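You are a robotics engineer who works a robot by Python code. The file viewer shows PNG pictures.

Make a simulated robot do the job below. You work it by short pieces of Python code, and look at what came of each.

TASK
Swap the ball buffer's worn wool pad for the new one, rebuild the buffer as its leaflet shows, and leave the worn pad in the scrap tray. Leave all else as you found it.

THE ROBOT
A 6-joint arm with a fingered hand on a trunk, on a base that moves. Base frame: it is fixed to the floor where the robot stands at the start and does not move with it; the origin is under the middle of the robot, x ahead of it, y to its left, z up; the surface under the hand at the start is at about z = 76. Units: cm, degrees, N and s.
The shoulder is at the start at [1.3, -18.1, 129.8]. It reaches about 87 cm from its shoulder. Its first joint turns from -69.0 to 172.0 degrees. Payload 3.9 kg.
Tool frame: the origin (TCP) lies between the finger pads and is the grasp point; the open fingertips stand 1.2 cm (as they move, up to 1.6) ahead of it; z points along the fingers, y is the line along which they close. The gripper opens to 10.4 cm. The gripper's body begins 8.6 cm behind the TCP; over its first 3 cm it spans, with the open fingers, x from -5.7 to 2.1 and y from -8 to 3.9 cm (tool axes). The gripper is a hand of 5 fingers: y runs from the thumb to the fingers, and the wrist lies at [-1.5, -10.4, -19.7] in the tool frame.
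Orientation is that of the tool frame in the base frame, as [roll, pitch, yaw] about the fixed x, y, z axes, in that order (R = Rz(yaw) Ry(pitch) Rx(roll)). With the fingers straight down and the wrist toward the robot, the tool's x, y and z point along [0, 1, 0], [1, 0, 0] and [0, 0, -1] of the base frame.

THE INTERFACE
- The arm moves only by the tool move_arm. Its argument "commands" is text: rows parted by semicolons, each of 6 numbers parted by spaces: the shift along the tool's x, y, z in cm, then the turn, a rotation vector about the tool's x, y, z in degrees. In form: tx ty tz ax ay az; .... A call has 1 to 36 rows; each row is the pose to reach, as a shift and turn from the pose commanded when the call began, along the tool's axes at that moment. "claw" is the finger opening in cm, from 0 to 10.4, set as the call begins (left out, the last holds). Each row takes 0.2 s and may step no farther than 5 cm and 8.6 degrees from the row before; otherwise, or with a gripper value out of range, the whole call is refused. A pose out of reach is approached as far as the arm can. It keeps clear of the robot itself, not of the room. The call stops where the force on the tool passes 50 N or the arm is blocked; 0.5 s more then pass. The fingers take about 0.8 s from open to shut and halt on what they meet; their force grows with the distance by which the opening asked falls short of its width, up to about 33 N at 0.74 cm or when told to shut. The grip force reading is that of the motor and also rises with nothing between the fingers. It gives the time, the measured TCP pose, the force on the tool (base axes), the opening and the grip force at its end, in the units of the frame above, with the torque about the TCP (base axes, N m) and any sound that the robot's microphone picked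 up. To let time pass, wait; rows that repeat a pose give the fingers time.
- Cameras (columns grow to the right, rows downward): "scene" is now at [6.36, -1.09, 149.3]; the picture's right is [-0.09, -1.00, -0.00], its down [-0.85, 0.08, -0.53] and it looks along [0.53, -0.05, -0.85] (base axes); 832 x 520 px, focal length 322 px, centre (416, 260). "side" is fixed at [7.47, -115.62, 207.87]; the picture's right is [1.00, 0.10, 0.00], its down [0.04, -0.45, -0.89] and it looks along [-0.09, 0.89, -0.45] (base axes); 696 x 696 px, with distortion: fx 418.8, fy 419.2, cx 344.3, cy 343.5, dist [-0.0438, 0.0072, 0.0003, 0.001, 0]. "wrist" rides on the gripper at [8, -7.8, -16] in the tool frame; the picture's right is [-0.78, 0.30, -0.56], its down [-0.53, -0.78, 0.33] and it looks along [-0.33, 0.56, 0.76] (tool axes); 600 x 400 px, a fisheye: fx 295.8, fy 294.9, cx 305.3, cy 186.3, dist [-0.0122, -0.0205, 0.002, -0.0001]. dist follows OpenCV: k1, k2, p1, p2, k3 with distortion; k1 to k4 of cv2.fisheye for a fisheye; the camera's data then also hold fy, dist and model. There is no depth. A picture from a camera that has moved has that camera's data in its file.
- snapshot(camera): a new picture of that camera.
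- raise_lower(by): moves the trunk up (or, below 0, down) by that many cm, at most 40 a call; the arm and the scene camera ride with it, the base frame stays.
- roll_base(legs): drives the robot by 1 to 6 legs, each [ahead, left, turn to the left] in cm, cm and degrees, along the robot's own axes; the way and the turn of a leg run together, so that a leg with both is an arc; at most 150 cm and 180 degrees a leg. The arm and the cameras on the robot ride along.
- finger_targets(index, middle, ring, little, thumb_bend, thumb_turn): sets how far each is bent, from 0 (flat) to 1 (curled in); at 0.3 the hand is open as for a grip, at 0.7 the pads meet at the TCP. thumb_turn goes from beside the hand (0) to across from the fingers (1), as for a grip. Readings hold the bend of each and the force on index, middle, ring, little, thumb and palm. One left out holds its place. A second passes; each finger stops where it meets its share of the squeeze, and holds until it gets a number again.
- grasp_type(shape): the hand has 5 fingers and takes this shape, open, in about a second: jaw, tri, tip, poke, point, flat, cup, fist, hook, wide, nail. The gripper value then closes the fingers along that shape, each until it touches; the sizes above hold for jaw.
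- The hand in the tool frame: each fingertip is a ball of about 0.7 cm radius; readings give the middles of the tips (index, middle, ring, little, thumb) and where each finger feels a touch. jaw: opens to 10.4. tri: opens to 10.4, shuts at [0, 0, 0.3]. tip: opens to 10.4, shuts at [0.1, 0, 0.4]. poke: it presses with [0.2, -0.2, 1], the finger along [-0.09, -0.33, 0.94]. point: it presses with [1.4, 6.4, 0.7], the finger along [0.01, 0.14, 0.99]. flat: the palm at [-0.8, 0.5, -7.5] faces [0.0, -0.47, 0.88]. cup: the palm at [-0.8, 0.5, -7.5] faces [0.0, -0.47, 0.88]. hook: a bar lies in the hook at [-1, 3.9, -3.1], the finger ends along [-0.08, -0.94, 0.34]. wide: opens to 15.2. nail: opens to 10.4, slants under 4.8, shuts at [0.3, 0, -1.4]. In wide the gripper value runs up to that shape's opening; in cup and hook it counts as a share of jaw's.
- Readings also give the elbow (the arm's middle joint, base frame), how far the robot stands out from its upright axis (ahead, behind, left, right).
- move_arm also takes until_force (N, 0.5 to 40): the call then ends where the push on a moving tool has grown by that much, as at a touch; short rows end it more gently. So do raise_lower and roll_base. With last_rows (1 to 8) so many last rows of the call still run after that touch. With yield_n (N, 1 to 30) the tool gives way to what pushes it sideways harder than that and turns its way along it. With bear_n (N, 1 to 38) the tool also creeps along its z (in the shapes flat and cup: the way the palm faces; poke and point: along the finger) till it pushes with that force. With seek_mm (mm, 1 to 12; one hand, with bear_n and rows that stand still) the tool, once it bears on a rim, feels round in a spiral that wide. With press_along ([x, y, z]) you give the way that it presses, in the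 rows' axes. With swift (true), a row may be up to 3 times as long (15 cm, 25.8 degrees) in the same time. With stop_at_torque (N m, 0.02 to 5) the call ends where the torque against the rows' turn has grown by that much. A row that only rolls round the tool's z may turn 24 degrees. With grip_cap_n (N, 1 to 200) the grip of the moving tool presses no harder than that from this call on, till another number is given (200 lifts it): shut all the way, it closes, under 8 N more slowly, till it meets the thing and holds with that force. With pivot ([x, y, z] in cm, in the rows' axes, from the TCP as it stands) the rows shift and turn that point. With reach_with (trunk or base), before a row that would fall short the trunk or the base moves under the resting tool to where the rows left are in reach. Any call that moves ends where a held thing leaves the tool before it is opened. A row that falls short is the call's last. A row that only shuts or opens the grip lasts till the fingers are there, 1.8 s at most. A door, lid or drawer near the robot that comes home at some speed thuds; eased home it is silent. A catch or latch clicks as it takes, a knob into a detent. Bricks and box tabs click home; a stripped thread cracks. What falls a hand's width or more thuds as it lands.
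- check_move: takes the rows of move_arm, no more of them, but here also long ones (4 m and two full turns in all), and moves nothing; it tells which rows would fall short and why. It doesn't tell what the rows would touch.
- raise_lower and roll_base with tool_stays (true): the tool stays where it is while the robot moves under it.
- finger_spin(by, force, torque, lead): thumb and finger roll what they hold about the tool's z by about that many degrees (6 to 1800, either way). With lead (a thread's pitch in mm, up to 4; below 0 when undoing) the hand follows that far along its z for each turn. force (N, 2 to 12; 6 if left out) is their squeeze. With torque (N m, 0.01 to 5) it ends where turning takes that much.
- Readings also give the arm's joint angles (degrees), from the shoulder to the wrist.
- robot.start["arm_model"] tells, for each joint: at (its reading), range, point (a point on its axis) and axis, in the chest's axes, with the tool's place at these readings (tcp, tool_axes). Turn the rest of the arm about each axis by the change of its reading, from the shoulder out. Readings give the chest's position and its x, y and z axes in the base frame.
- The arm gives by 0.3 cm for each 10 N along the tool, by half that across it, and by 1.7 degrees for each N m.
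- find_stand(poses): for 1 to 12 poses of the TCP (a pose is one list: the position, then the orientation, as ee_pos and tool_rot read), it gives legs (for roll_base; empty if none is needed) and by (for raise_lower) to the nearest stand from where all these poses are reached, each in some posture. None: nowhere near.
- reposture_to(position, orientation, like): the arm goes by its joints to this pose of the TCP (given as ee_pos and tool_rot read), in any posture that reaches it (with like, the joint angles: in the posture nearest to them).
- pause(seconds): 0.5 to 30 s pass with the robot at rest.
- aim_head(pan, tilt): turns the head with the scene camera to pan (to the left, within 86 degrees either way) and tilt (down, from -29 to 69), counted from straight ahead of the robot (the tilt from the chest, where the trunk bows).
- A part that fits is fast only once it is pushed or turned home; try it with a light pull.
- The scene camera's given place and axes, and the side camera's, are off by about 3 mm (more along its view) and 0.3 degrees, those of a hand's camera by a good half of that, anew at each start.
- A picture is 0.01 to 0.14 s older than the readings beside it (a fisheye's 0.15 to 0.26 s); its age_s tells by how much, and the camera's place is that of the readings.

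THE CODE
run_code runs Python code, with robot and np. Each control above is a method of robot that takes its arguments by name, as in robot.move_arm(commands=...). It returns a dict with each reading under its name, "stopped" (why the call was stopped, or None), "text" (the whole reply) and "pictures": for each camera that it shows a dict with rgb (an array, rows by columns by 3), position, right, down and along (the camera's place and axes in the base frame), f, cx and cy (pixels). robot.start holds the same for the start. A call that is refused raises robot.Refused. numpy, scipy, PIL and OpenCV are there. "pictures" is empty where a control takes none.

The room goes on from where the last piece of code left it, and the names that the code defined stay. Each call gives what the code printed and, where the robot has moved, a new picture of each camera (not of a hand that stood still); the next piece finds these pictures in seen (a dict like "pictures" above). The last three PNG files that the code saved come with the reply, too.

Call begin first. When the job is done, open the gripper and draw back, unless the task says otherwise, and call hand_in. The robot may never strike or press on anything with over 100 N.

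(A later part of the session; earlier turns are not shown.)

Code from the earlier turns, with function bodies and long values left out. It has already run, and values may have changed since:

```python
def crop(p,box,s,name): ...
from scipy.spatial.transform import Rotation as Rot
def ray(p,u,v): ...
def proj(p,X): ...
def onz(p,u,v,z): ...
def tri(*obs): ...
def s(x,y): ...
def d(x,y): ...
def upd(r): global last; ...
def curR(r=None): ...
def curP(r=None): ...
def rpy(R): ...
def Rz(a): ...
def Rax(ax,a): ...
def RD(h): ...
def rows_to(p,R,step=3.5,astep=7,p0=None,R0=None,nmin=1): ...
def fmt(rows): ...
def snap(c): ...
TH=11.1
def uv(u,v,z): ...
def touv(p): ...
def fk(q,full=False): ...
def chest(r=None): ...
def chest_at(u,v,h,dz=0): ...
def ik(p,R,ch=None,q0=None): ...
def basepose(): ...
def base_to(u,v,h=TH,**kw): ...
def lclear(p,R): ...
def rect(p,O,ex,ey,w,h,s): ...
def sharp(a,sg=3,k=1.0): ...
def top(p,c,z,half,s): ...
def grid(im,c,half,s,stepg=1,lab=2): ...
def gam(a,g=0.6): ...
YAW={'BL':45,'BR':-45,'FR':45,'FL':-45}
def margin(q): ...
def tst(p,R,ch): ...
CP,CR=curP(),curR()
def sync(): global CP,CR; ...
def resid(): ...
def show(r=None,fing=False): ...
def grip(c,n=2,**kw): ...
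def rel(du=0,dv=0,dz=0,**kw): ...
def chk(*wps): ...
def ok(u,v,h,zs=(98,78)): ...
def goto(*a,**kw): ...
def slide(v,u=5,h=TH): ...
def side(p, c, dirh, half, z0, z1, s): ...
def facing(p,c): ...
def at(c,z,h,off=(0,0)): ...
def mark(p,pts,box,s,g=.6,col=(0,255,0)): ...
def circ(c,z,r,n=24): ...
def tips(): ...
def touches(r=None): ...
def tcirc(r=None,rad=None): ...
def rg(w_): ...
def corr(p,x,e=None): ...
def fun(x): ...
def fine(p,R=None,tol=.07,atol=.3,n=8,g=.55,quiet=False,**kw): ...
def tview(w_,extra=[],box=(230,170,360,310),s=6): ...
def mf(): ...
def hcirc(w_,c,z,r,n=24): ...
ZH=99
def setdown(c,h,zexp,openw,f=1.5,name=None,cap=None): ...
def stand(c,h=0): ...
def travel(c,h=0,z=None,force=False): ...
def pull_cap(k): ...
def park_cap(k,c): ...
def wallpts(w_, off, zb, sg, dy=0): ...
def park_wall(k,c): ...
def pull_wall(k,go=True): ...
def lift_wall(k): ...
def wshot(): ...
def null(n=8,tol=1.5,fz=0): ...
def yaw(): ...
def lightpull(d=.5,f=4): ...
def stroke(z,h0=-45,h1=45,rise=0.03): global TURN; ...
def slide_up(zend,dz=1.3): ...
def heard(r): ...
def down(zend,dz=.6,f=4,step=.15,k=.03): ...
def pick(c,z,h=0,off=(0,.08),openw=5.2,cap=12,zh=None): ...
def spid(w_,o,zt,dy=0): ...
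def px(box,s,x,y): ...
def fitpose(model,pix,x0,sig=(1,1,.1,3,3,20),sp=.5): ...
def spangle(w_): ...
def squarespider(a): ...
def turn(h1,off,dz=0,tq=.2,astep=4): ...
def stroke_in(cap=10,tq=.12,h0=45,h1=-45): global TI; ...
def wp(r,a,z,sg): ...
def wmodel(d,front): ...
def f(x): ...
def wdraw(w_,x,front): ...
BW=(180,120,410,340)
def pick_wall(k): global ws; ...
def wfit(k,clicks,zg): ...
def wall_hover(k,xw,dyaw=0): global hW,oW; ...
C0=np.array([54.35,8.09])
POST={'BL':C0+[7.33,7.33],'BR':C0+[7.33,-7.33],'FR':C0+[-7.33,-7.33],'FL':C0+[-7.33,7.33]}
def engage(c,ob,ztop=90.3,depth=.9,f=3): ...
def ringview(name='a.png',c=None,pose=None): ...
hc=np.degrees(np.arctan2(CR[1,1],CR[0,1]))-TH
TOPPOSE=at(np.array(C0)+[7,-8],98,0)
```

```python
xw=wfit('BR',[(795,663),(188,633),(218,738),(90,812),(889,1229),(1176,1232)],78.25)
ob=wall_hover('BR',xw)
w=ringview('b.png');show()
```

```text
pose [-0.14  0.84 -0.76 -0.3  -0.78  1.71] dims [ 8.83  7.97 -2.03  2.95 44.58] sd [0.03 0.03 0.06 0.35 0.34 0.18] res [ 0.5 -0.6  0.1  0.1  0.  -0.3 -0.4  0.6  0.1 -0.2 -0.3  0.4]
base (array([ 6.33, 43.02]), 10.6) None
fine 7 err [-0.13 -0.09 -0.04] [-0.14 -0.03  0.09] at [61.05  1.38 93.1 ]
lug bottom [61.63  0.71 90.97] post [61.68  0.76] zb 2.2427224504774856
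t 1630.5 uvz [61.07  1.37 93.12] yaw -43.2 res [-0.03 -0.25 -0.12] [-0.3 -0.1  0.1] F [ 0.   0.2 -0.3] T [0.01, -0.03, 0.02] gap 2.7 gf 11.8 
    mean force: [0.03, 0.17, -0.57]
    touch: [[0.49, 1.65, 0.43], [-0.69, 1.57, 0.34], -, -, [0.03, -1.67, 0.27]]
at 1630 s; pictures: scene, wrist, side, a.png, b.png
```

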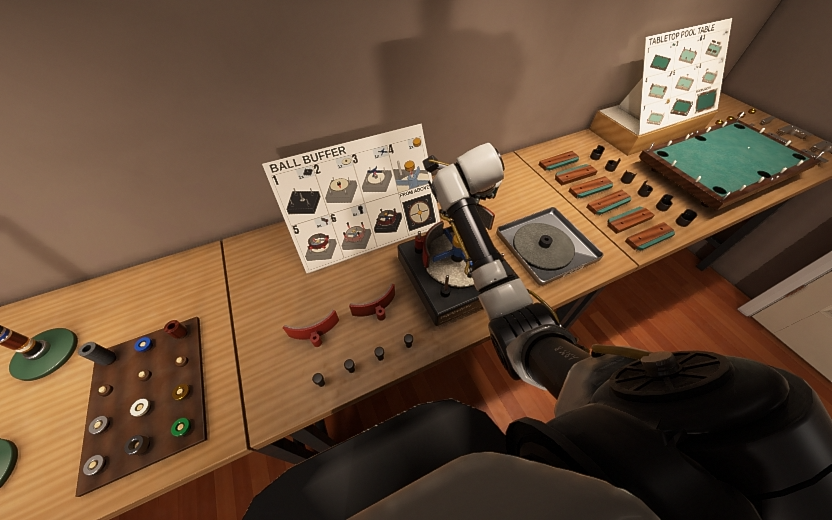

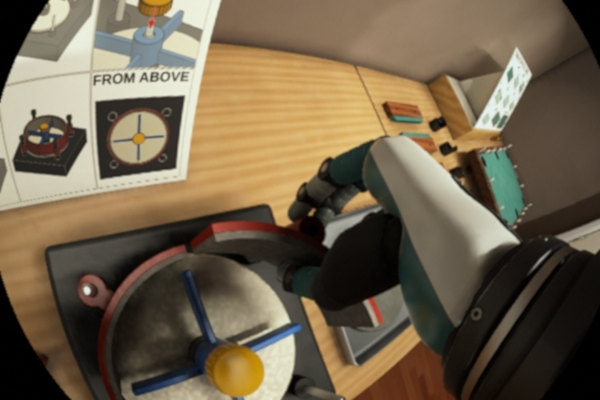

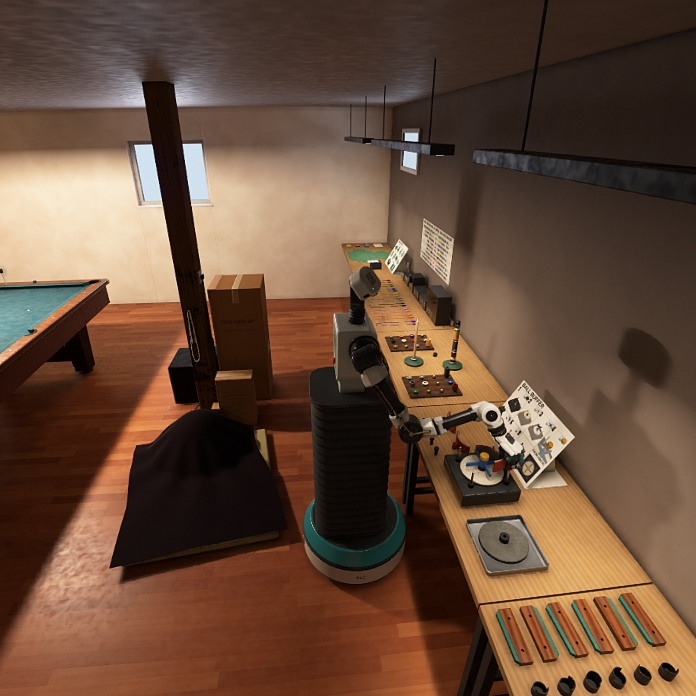

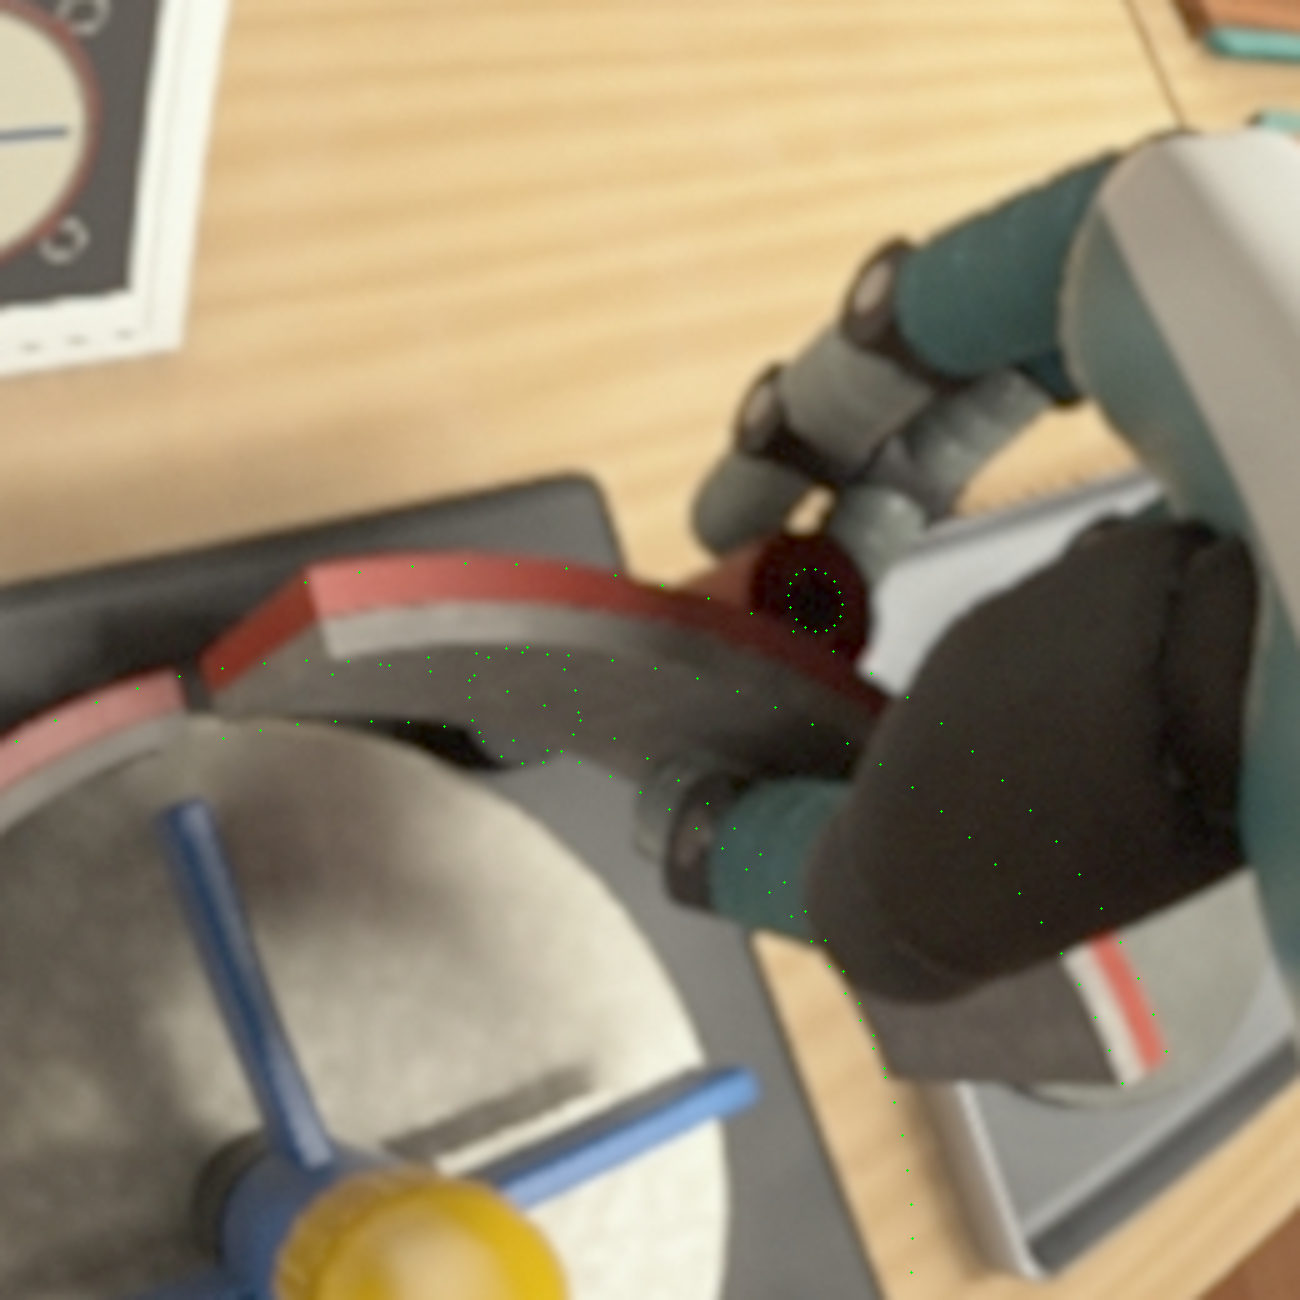

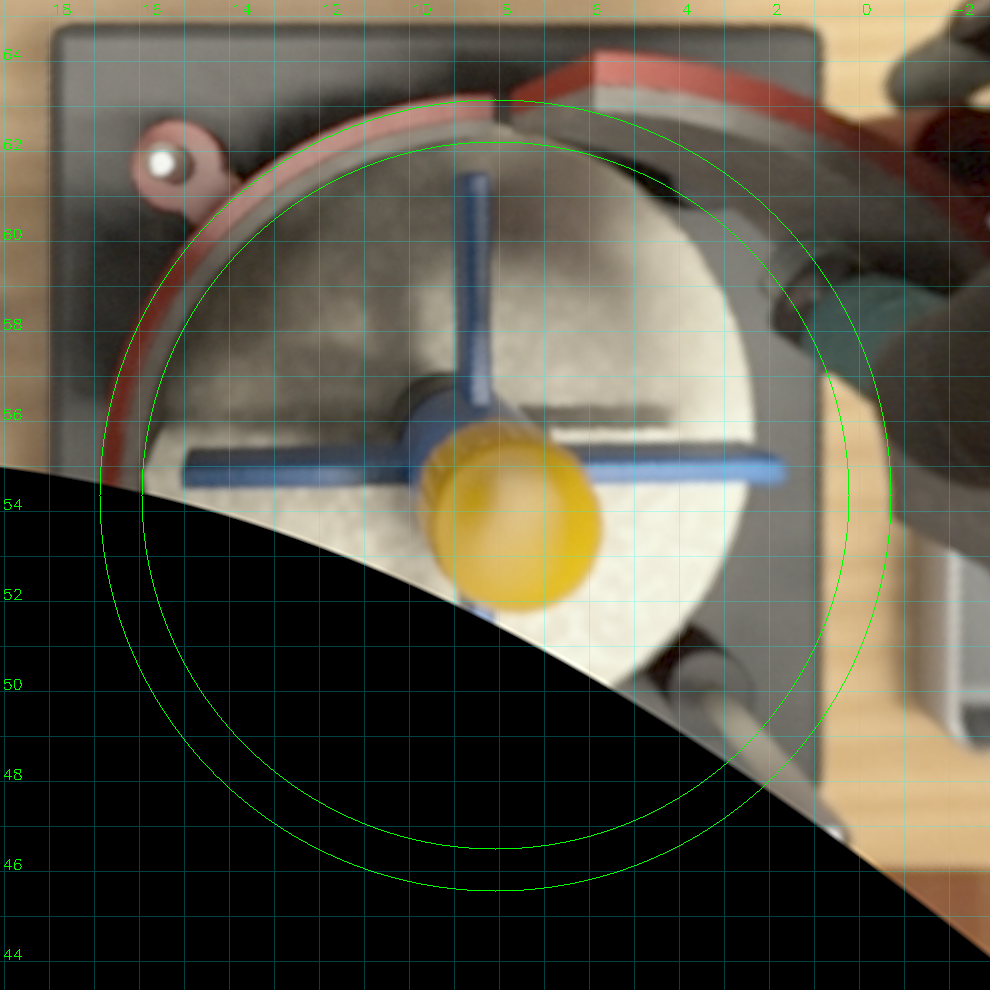

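```python
BH=(150,110,410,370)
def cv5(cl): return [tuple((px(BH,5,*q)-np.array(BW[:2])+.5)*6-.5) for q in cl]
def rehover(k,xw,dyaw=0):
    global oW,hW
    A=Rot.from_rotvec(np.radians(xw[3:])).as_matrix()
    ob=xw[:3]+A@[0,0,3];oW=ob[:2];hW=YAW[k]+xw[5]+dyaw
    fine(*at(POST[k],90.3+ob[2]+.5,hW,oW),tol=.07)
    print('lug bottom',touv(curP()+curR()@ob),POST[k],hW)
    return ob
xw=wfit('BR',cv5([(815,600),(303,567),(330,657),(222,714),(893,1077),(1124,1086)]),78.25)
ob=rehover('BR',xw)
print(engage(POST['BR'],ob))
w=ringview('a.png');show()
```

```text
pose [-0.16  0.85 -0.8  -0.88 -0.72  2.57] dims [ 8.85  7.99 -2.01  2.94 44.78] sd [0.03 0.03 0.06 0.35 0.34 0.18] res [ 0.7 -0.2  0.3  0.2 -0.4 -0.6  0.   0.9 -0.7 -0.2 -0.1 -0.1]
fine 7 err [-0.1   0.05 -0.03] [-0.05 -0.09  0.13] at [61.06  1.56 92.97]
lug bottom [61.59  0.81 90.77] [61.68  0.76] -42.42818929734047
[61.82  0.53 90.49] [ 0.11  0.14 -0.71]  
[61.66  0.65 90.36] [ 1.56 -0.93 -0.09]  
[61.58  0.65 90.16] [ 1.89 -0.56  1.33]  
[61.73  0.7  89.81] [ 2.34 -1.8   0.08]  
[61.74  0.71 89.76] [ 1.95 -2.32  0.58]  
[61.68  0.66 89.49] [ 0.81 -0.28 -0.47]  
[61.63  0.54 89.36] [ 1.1   1.46 -0.16]  
True
t 1649.6 uvz [61.14  1.32 91.55] yaw -42.2 res [-0.07 -0.13 -0.06] [ 0.1 -0.  -0. ] F [0.4 0.6 0.2] T [0.0, -0.02, -0.01] gap 2.58 gf 12.2 
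    mean force: [0.5, 0.8, -0.41]
    touch: [[0.4, 1.59, 0.43], [-0.7, 1.62, 0.31], -, -, [0.0, -1.79, 0.38]]
at 1650 s; pictures: scene, wrist, side, a.png
```

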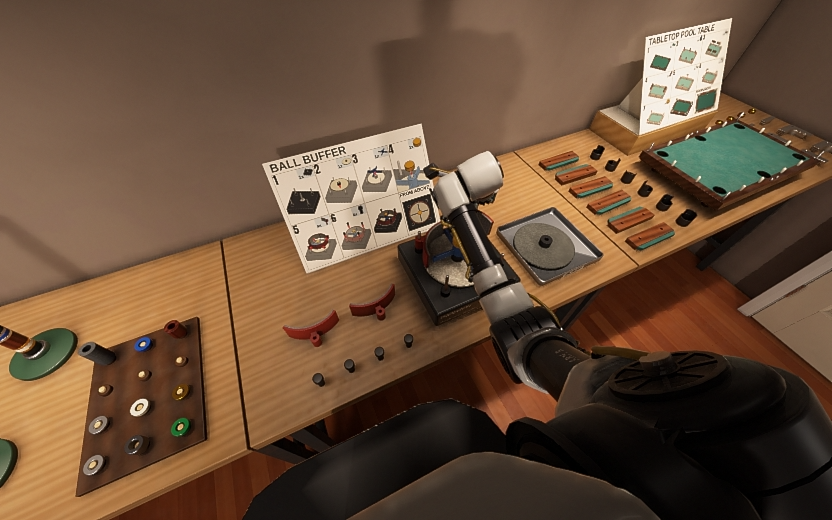

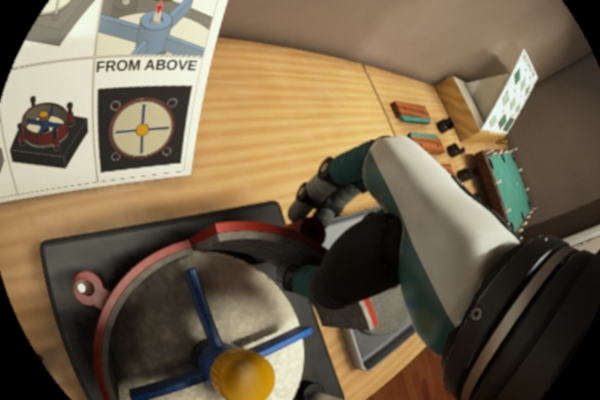

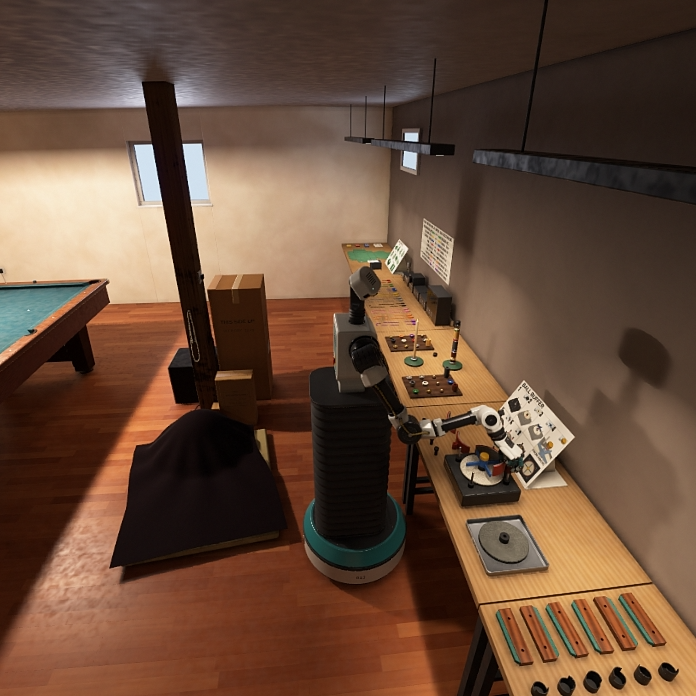

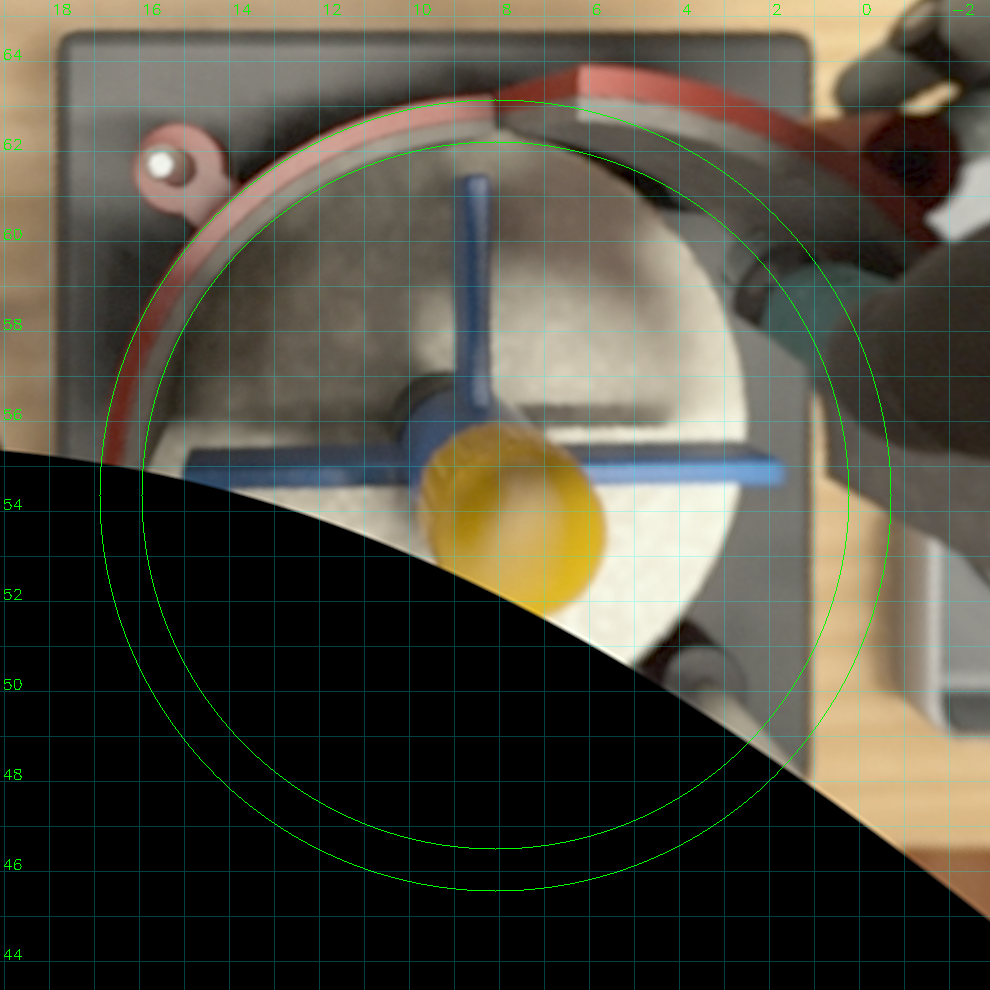

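```python
print(down(86.6,dz=.8,f=5,step=.2))
w=ringview('a.png');show()
```

```text
[61.19  1.39 90.68] [ 0.49 -0.21 -0.59] [-0.03  0.01  0.01]  
[61.18  1.41 89.89] [ 1.93  0.7  -0.03] [-0.02 -0.01  0.03]  
[61.39  1.41 89.13] [-0.83 -0.71 -0.36] [ 0.01 -0.03  0.  ]  
[61.47  1.42 88.35] [ 0.3  -0.45 -0.75] [ 0.02 -0.01  0.02]  
[61.25  1.29 87.57] [ 1.07  0.65 -0.29] [ 0.   -0.03 -0.01]  
[61.45  1.49 86.96] [-1.57 -0.23  3.22] [-0.02 -0.04 -0.02]  
[61.39  1.49 86.95] [0.56 0.15 2.34] [ 0.02 -0.04  0.02] STOP 
True
t 1665.0 uvz [61.4   1.5  86.95] yaw -42.3 res [-0.05  0.01 -0.01] [ 0.1  0.4 -0.1] F [1.4 0.2 3.6] T [-0.03, 0.01, 0.0] gap 2.65 gf 11.6 
    mean force: [0.31, -0.34, 2.92]
    touch: [[0.4, 1.47, 0.27], [-0.69, 1.66, 0.34], -, -, [0.05, -1.72, 0.3]]
at 1665 s; pictures: scene, wrist, side, a.png
```

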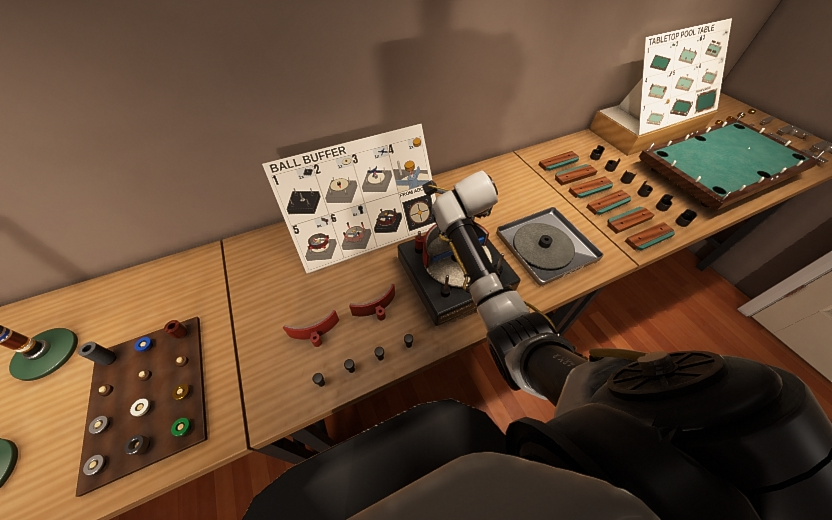

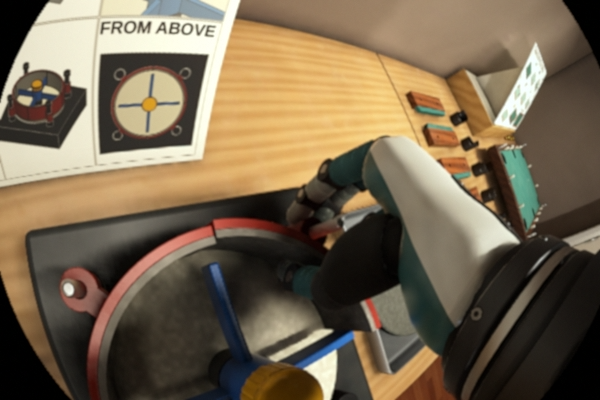

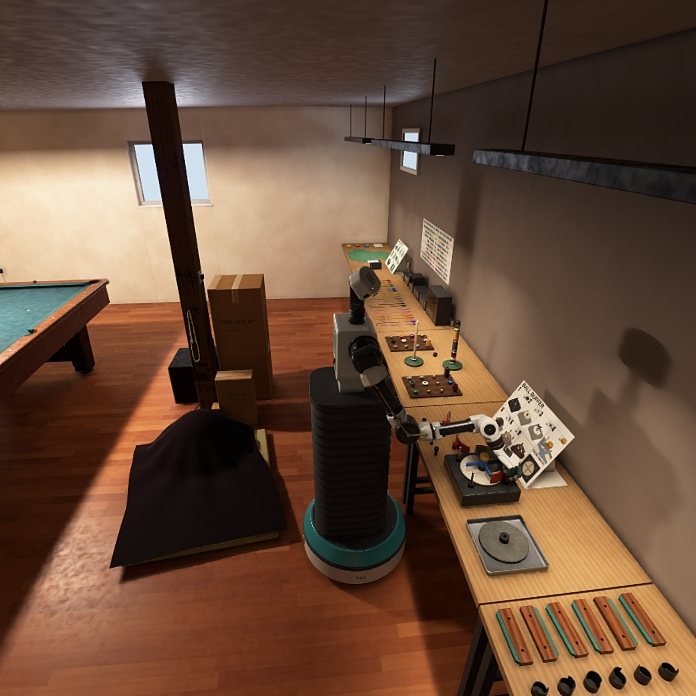

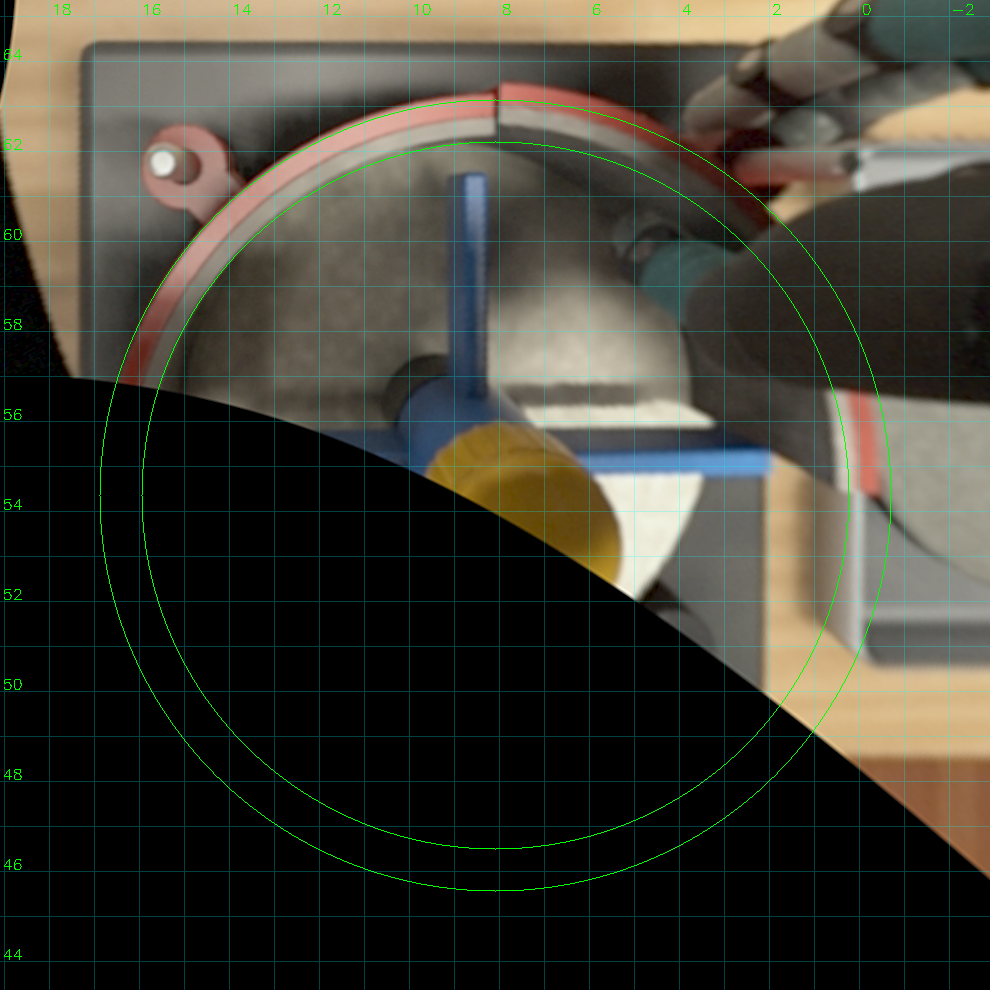

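```python
def cyaw(): return np.degrees(np.arctan2(CR[1,1],CR[0,1]))-TH
rel(dz=.06,quiet=True)
r=turn(cyaw()+2.0,oW,astep=1);show();print(mf())
w=ringview('a.png')
```

```text
t 1666.2 uvz [61.31  1.42 86.93] yaw -40.5 res [-0.11 -0.05 -0.09] [ 0.1  0.2 -0.3] F [ 2.6 -0.1  1.9] T [-0.02, 0.0, -0.01] gap 2.5 gf 11.9 
    touch: [[0.53, 1.49, 0.34], [-0.58, 1.69, 0.3], -, -, [0.13, -1.7, 0.41]]
[ 2.65 -0.77  2.2 ]
at 1667 s; pictures: scene, wrist, side, a.png
```

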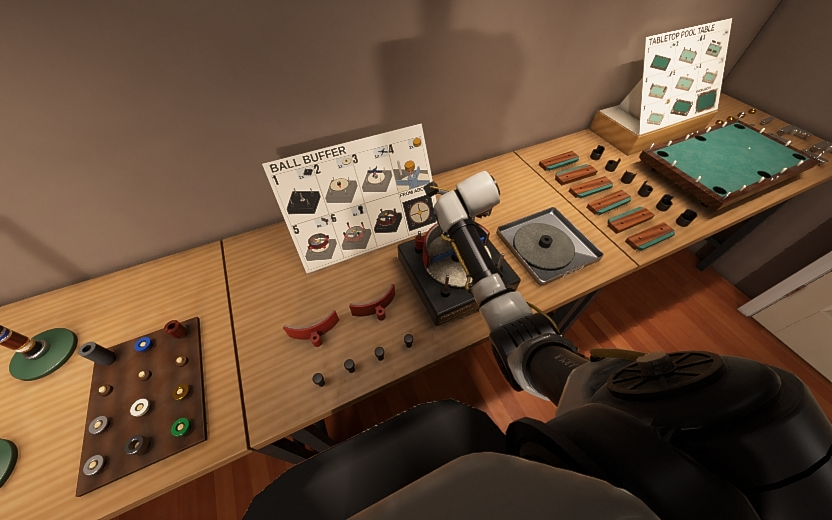

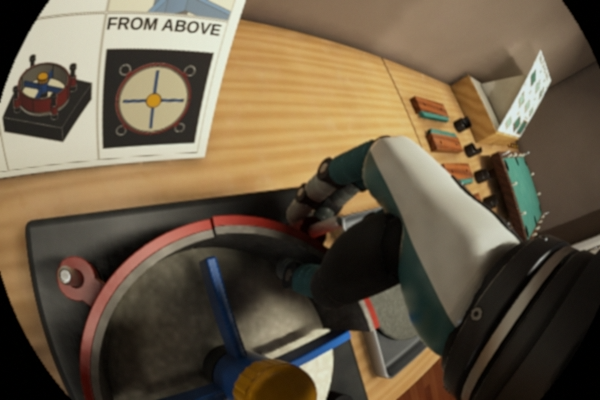

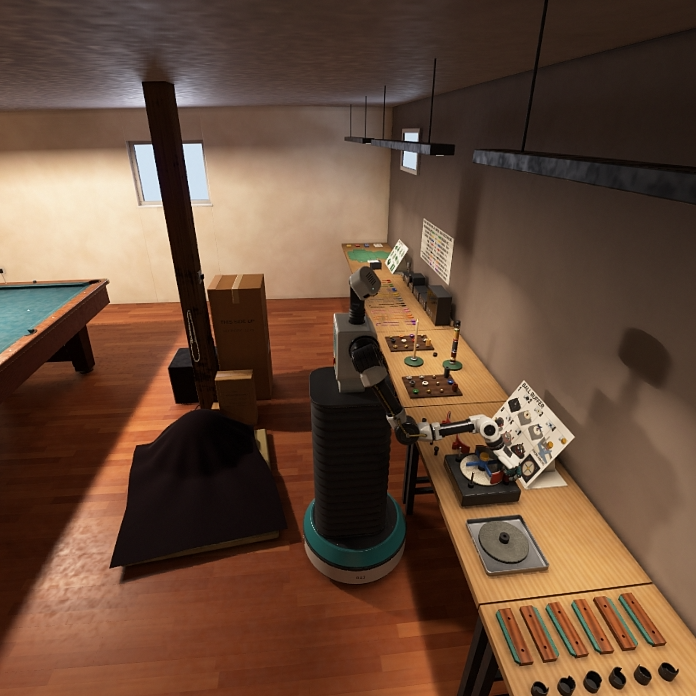

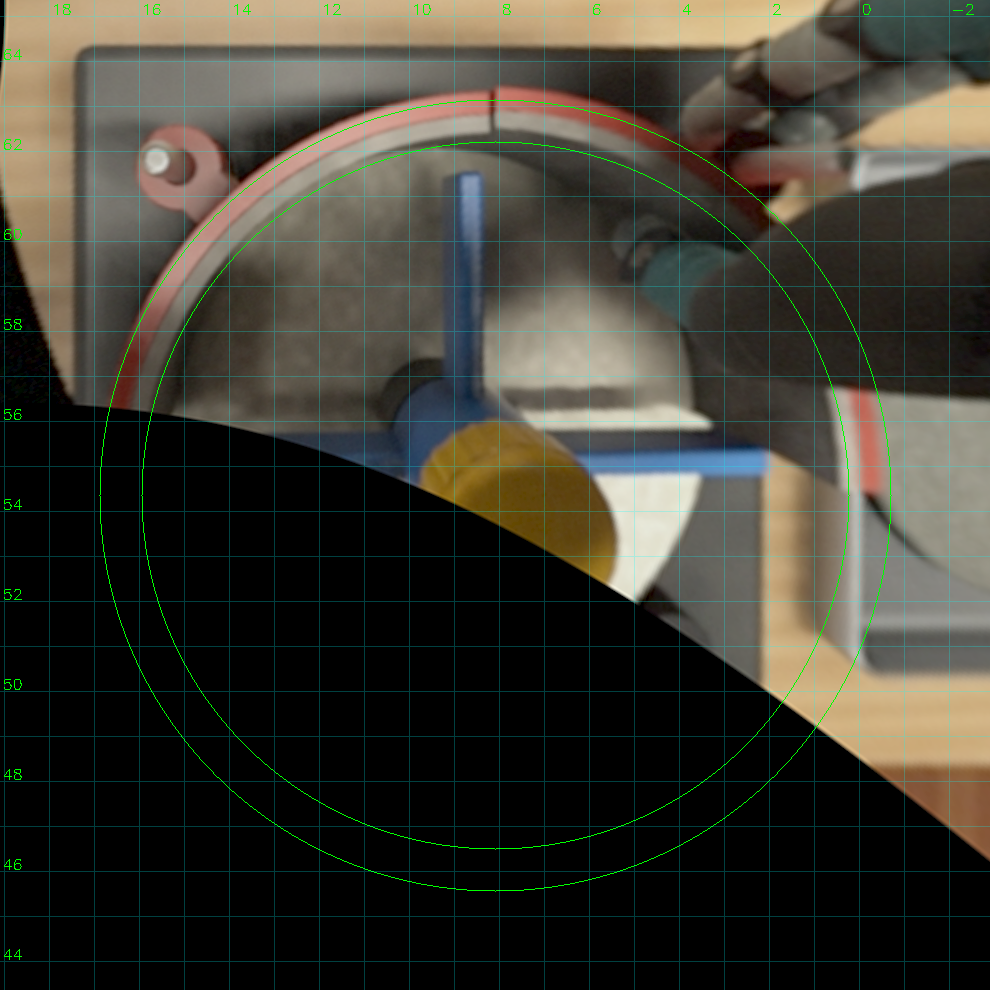

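```python
rel(du=.04,dv=-.02,dz=.04,quiet=True)
r=turn(cyaw()+1.6,oW,astep=1);show();print(mf())
w=ringview('a.png')
```

```text
t 1668.4 uvz [61.32  1.44 86.94] yaw -38.7 res [-0.12  0.01 -0.12] [-0.   0.1 -0.1] F [ 2.6 -0.5 -0.3] T [0.02, 0.02, 0.01] gap 2.52 gf 11.9 
    touch: [[0.48, 1.48, 0.36], [-0.69, 1.68, 0.32], -, -, [0.0, -1.75, 0.25]]
[ 0.78 -0.28 -0.02]
at 1670 s; pictures: scene, wrist, side, a.png
```

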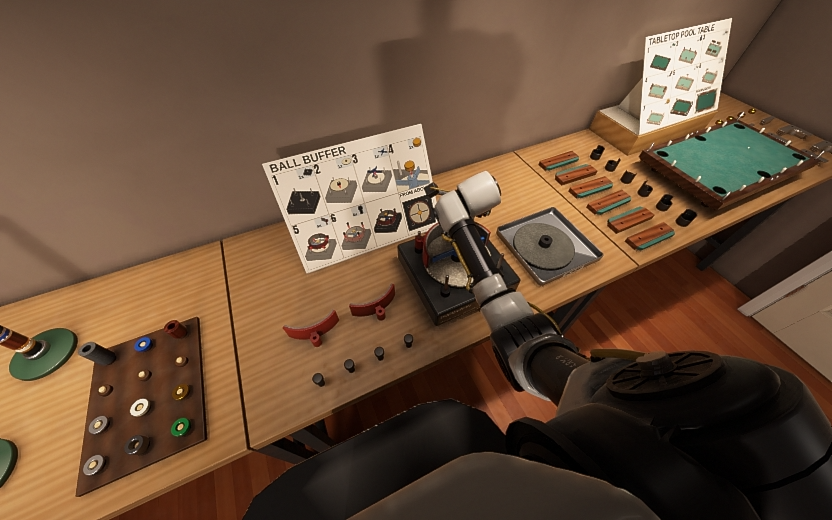

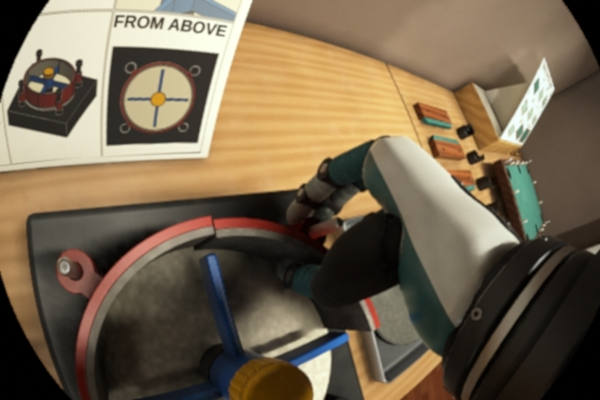

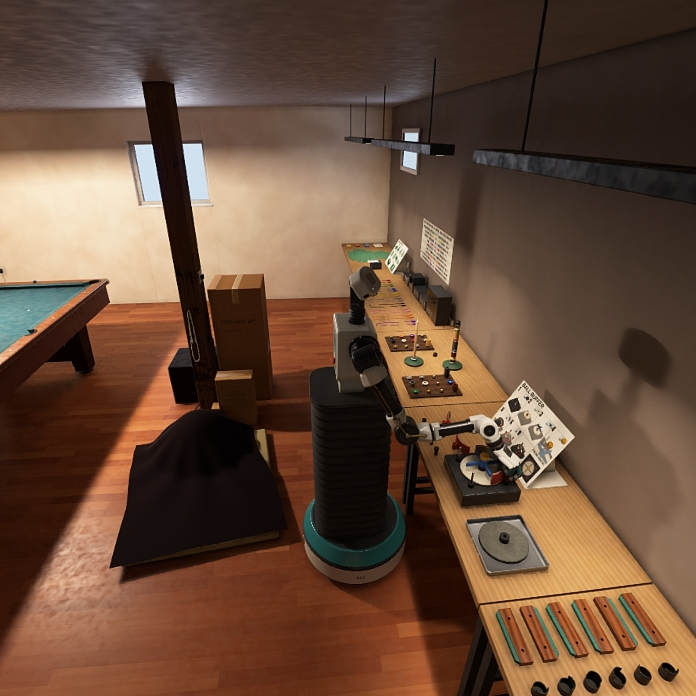

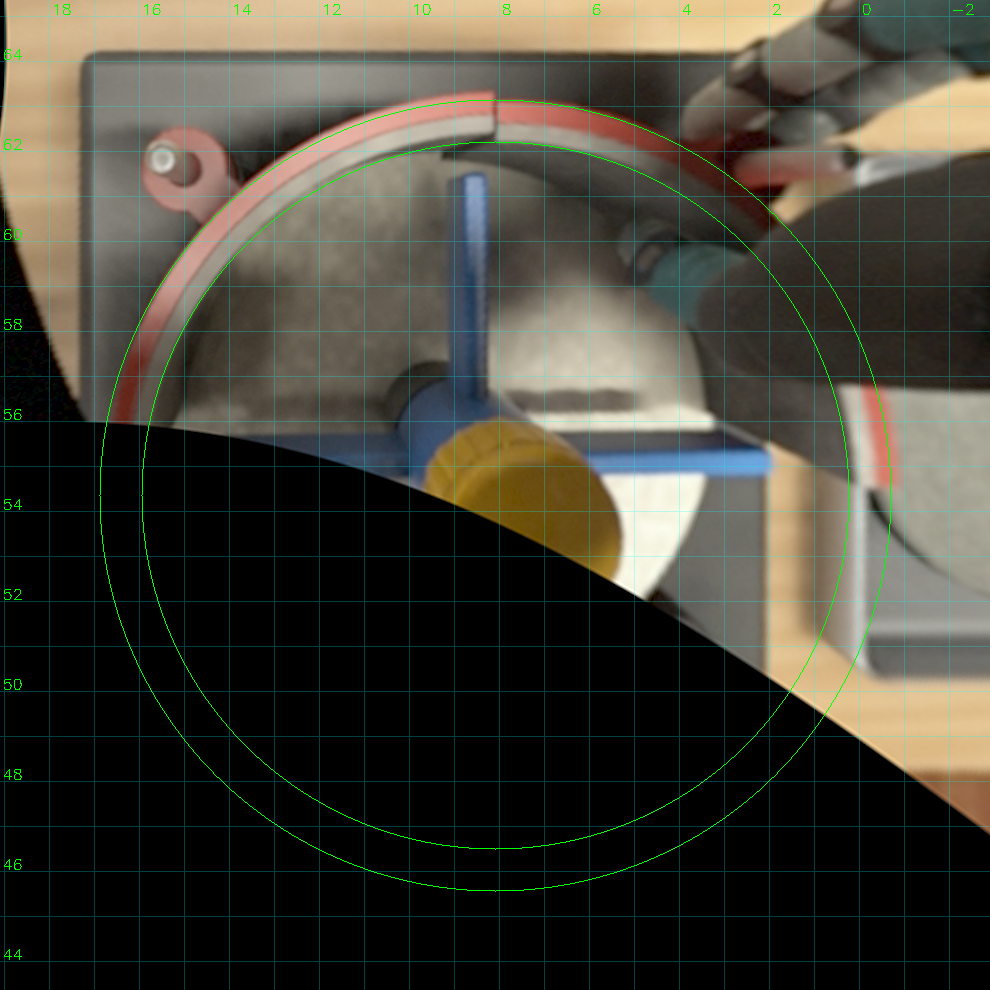

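```python
r=turn(cyaw()-.7,oW,astep=1);show();print(mf())
w=ringview('a.png')
grip(3.4,n=5);grip(5.6,n=4)
w=ringview('b.png')
```

```text
t 1670.1 uvz [61.38  1.43 87.  ] yaw -39.3 res [-0.07 -0.01 -0.06] [0.1 0.3 0. ] F [ 0.4  0.1 -0.2] T [-0.02, 0.01, 0.03] gap 2.52 gf 12.0 
    touch: [[0.49, 1.45, 0.26], [-0.72, 1.57, 0.33], -, -, [-0.01, -1.64, 0.24]]
[-0.09 -0.08 -0.08]
t 1673.2 uvz [61.38  1.4  87.  ] yaw -39.3 res [-0.07 -0.04 -0.06] [0.1 0.3 0. ] F [ 0.   0.2 -0.4] T [0.01, 0.02, 0.0] gap 3.3 gf 0.1 
    mean force: [-0.08, 0.03, 0.03]
    finger forces: [0.0, 0.0, 0.0, 0.0, 0.0, 0.0]
    fingertips: [[0.86, 2.37, 0.43], [-0.94, 2.47, 0.37], [-2.45, -0.59, -5.62], [-3.69, -0.76, -6.27], [0.01, -2.48, 0.4]]
t 1674.8 uvz [61.38  1.4  87.  ] yaw -39.3 res [-0.07 -0.04 -0.06] [0.1 0.3 0. ] F [-0.3  0.3 -0.6] T [-0.03, 0.01, 0.0] gap 5.46 gf 0.1 
    mean force: [-0.01, 0.11, -0.01]
    finger forces: [0.1, 0.1, 0.0, 0.1, 0.0, 0.0]
    fingertips: [[0.93, 3.49, 0.39], [-0.88, 3.48, 0.45], [-2.45, -0.59, -5.62], [-3.53, -0.78, -6.23], [0.06, -3.58, 0.31]]
at 1675 s; pictures: scene, wrist, side, a.png, b.png
```

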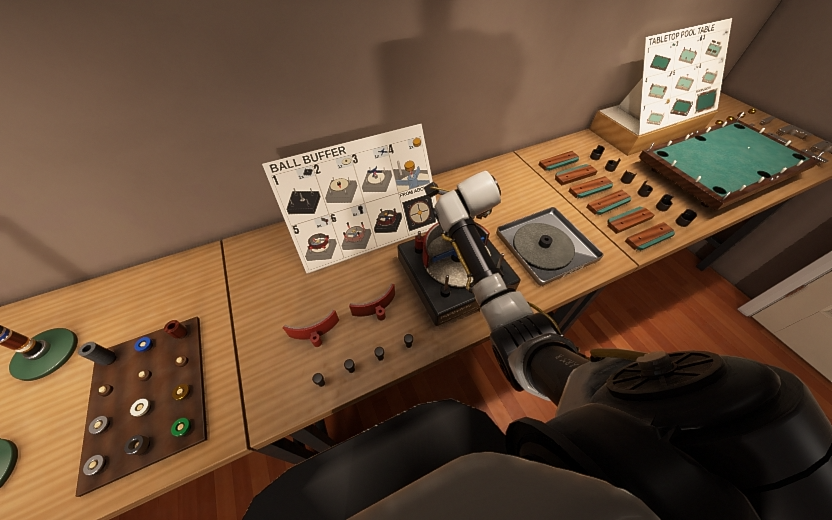

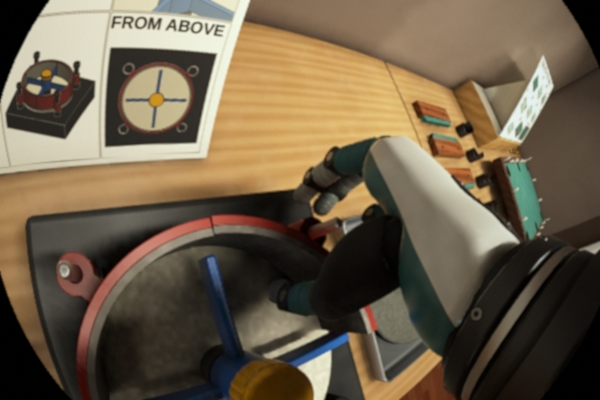

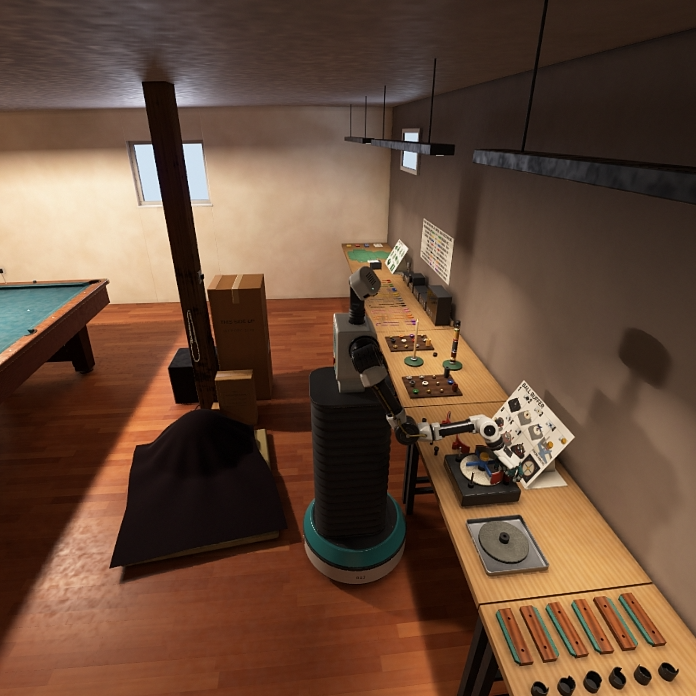

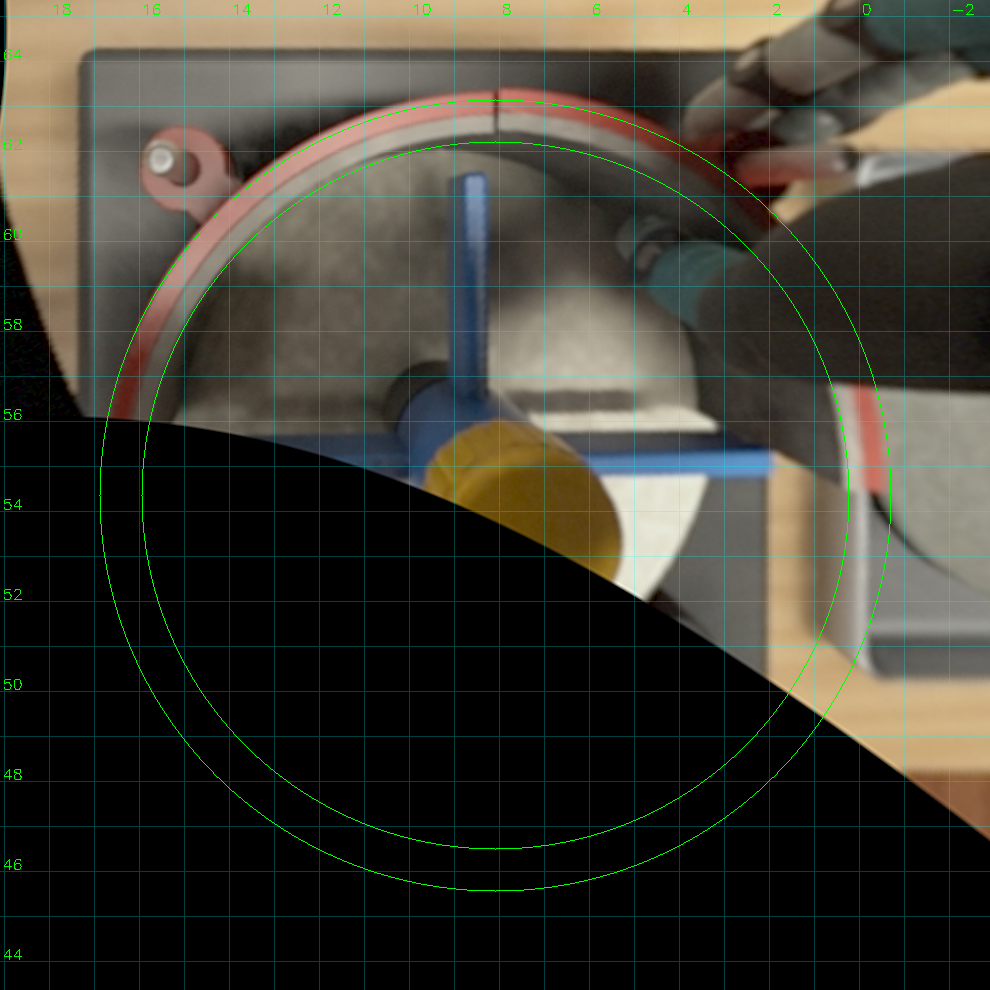

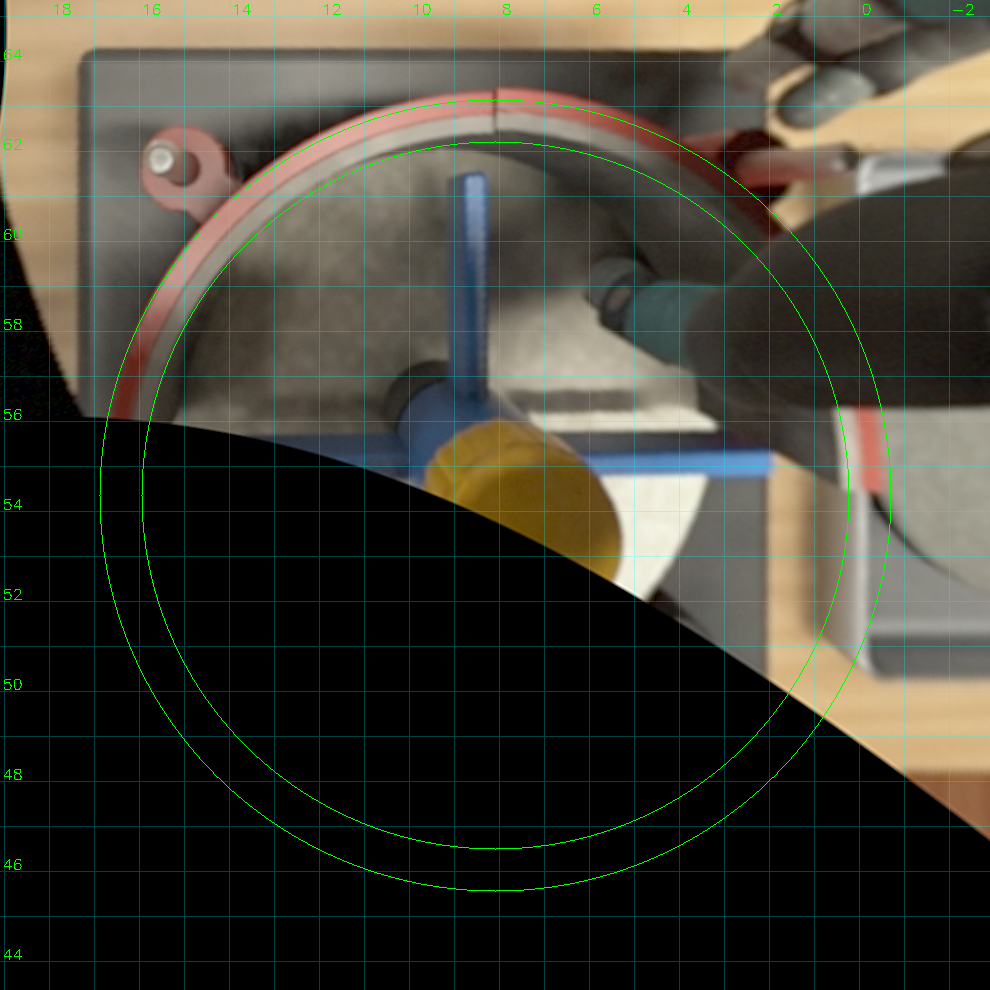

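```python
r=goto(CP+[0,0,94-CP[2]],step=.6,until_force=4,quiet=True);show()
rel(dz=ZH-CP[2],quiet=True)
w=ringview('c.png',pose=TOPPOSE)
rel(dz=ZH-CP[2],quiet=True)
pick_wall('FR')
```

```text
t 1678.5 uvz [61.24  1.36 93.83] yaw -39.3 res [-0.21 -0.08 -0.17] [0.1 0.2 0. ] F [-0.1 -1.6  0.4] T [-0.02, -0.01, -0.03] gap 5.46 gf 0.1 
base (array([ 1.24, 81.63]), 10.9) None
fine 1 err [ 0.04  0.   -0.06] [0.1  0.01 0.18] at [52.22 47.12 82.84]
fine 5 err [ 0.08 -0.09  0.03] [-0.4  -0.05 -0.22] at [52.26 47.03 78.43]
t 1700.0 uvz [52.25 47.04 78.4 ] yaw -4.1 res [-0.15  0.09  0.06] [-0.4  0.1 -0.1] F [0.5 0.5 0.3] T [0.0, 0.01, 0.02] gap 3.02 gf 12.0 
    mean force: [0.08, -0.22, 0.17]
    finger forces: [5.9, 5.5, 0.0, 0.0, 10.5, 0.1]
    fingertips: [[0.93, 2.08, 0.44], [-0.85, 2.09, 0.36], [-2.49, -0.47, -6.47], [-3.65, -0.52, -7.05], [0.0, -2.39, 0.26]]
    touch: [[0.99, 1.73, 0.44], [-0.88, 1.58, 0.41], -, -, [0.25, -1.81, 0.37]]
[0.45 0.07 0.12]
t 1703.1 uvz [52.38 46.96 81.52] yaw -4.1 res [-0.03  0.02  0.18] [-0.4  0.1 -0.1] F [ 0.7  0.5 -0.8] T [-0.02, 0.02, -0.02] gap 2.96 gf 12.1 
    finger forces: [5.5, 5.5, 0.1, 0.1, 10.2, 0.0]
    fingertips: [[0.93, 2.08, 0.44], [-0.85, 2.09, 0.36], [-2.53, -0.31, -6.55], [-3.68, -0.46, -7.19], [-0.12, -2.36, 0.3]]
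    touch: [[0.94, 1.59, 0.35], [-0.97, 1.6, 0.4], -, -, [0.16, -1.89, 0.23]]
[-0.11 -0.23 -0.83]
grasp z 78.37205449535452
at 1704 s; pictures: scene, wrist, side, c.png, b.png, a.png
```

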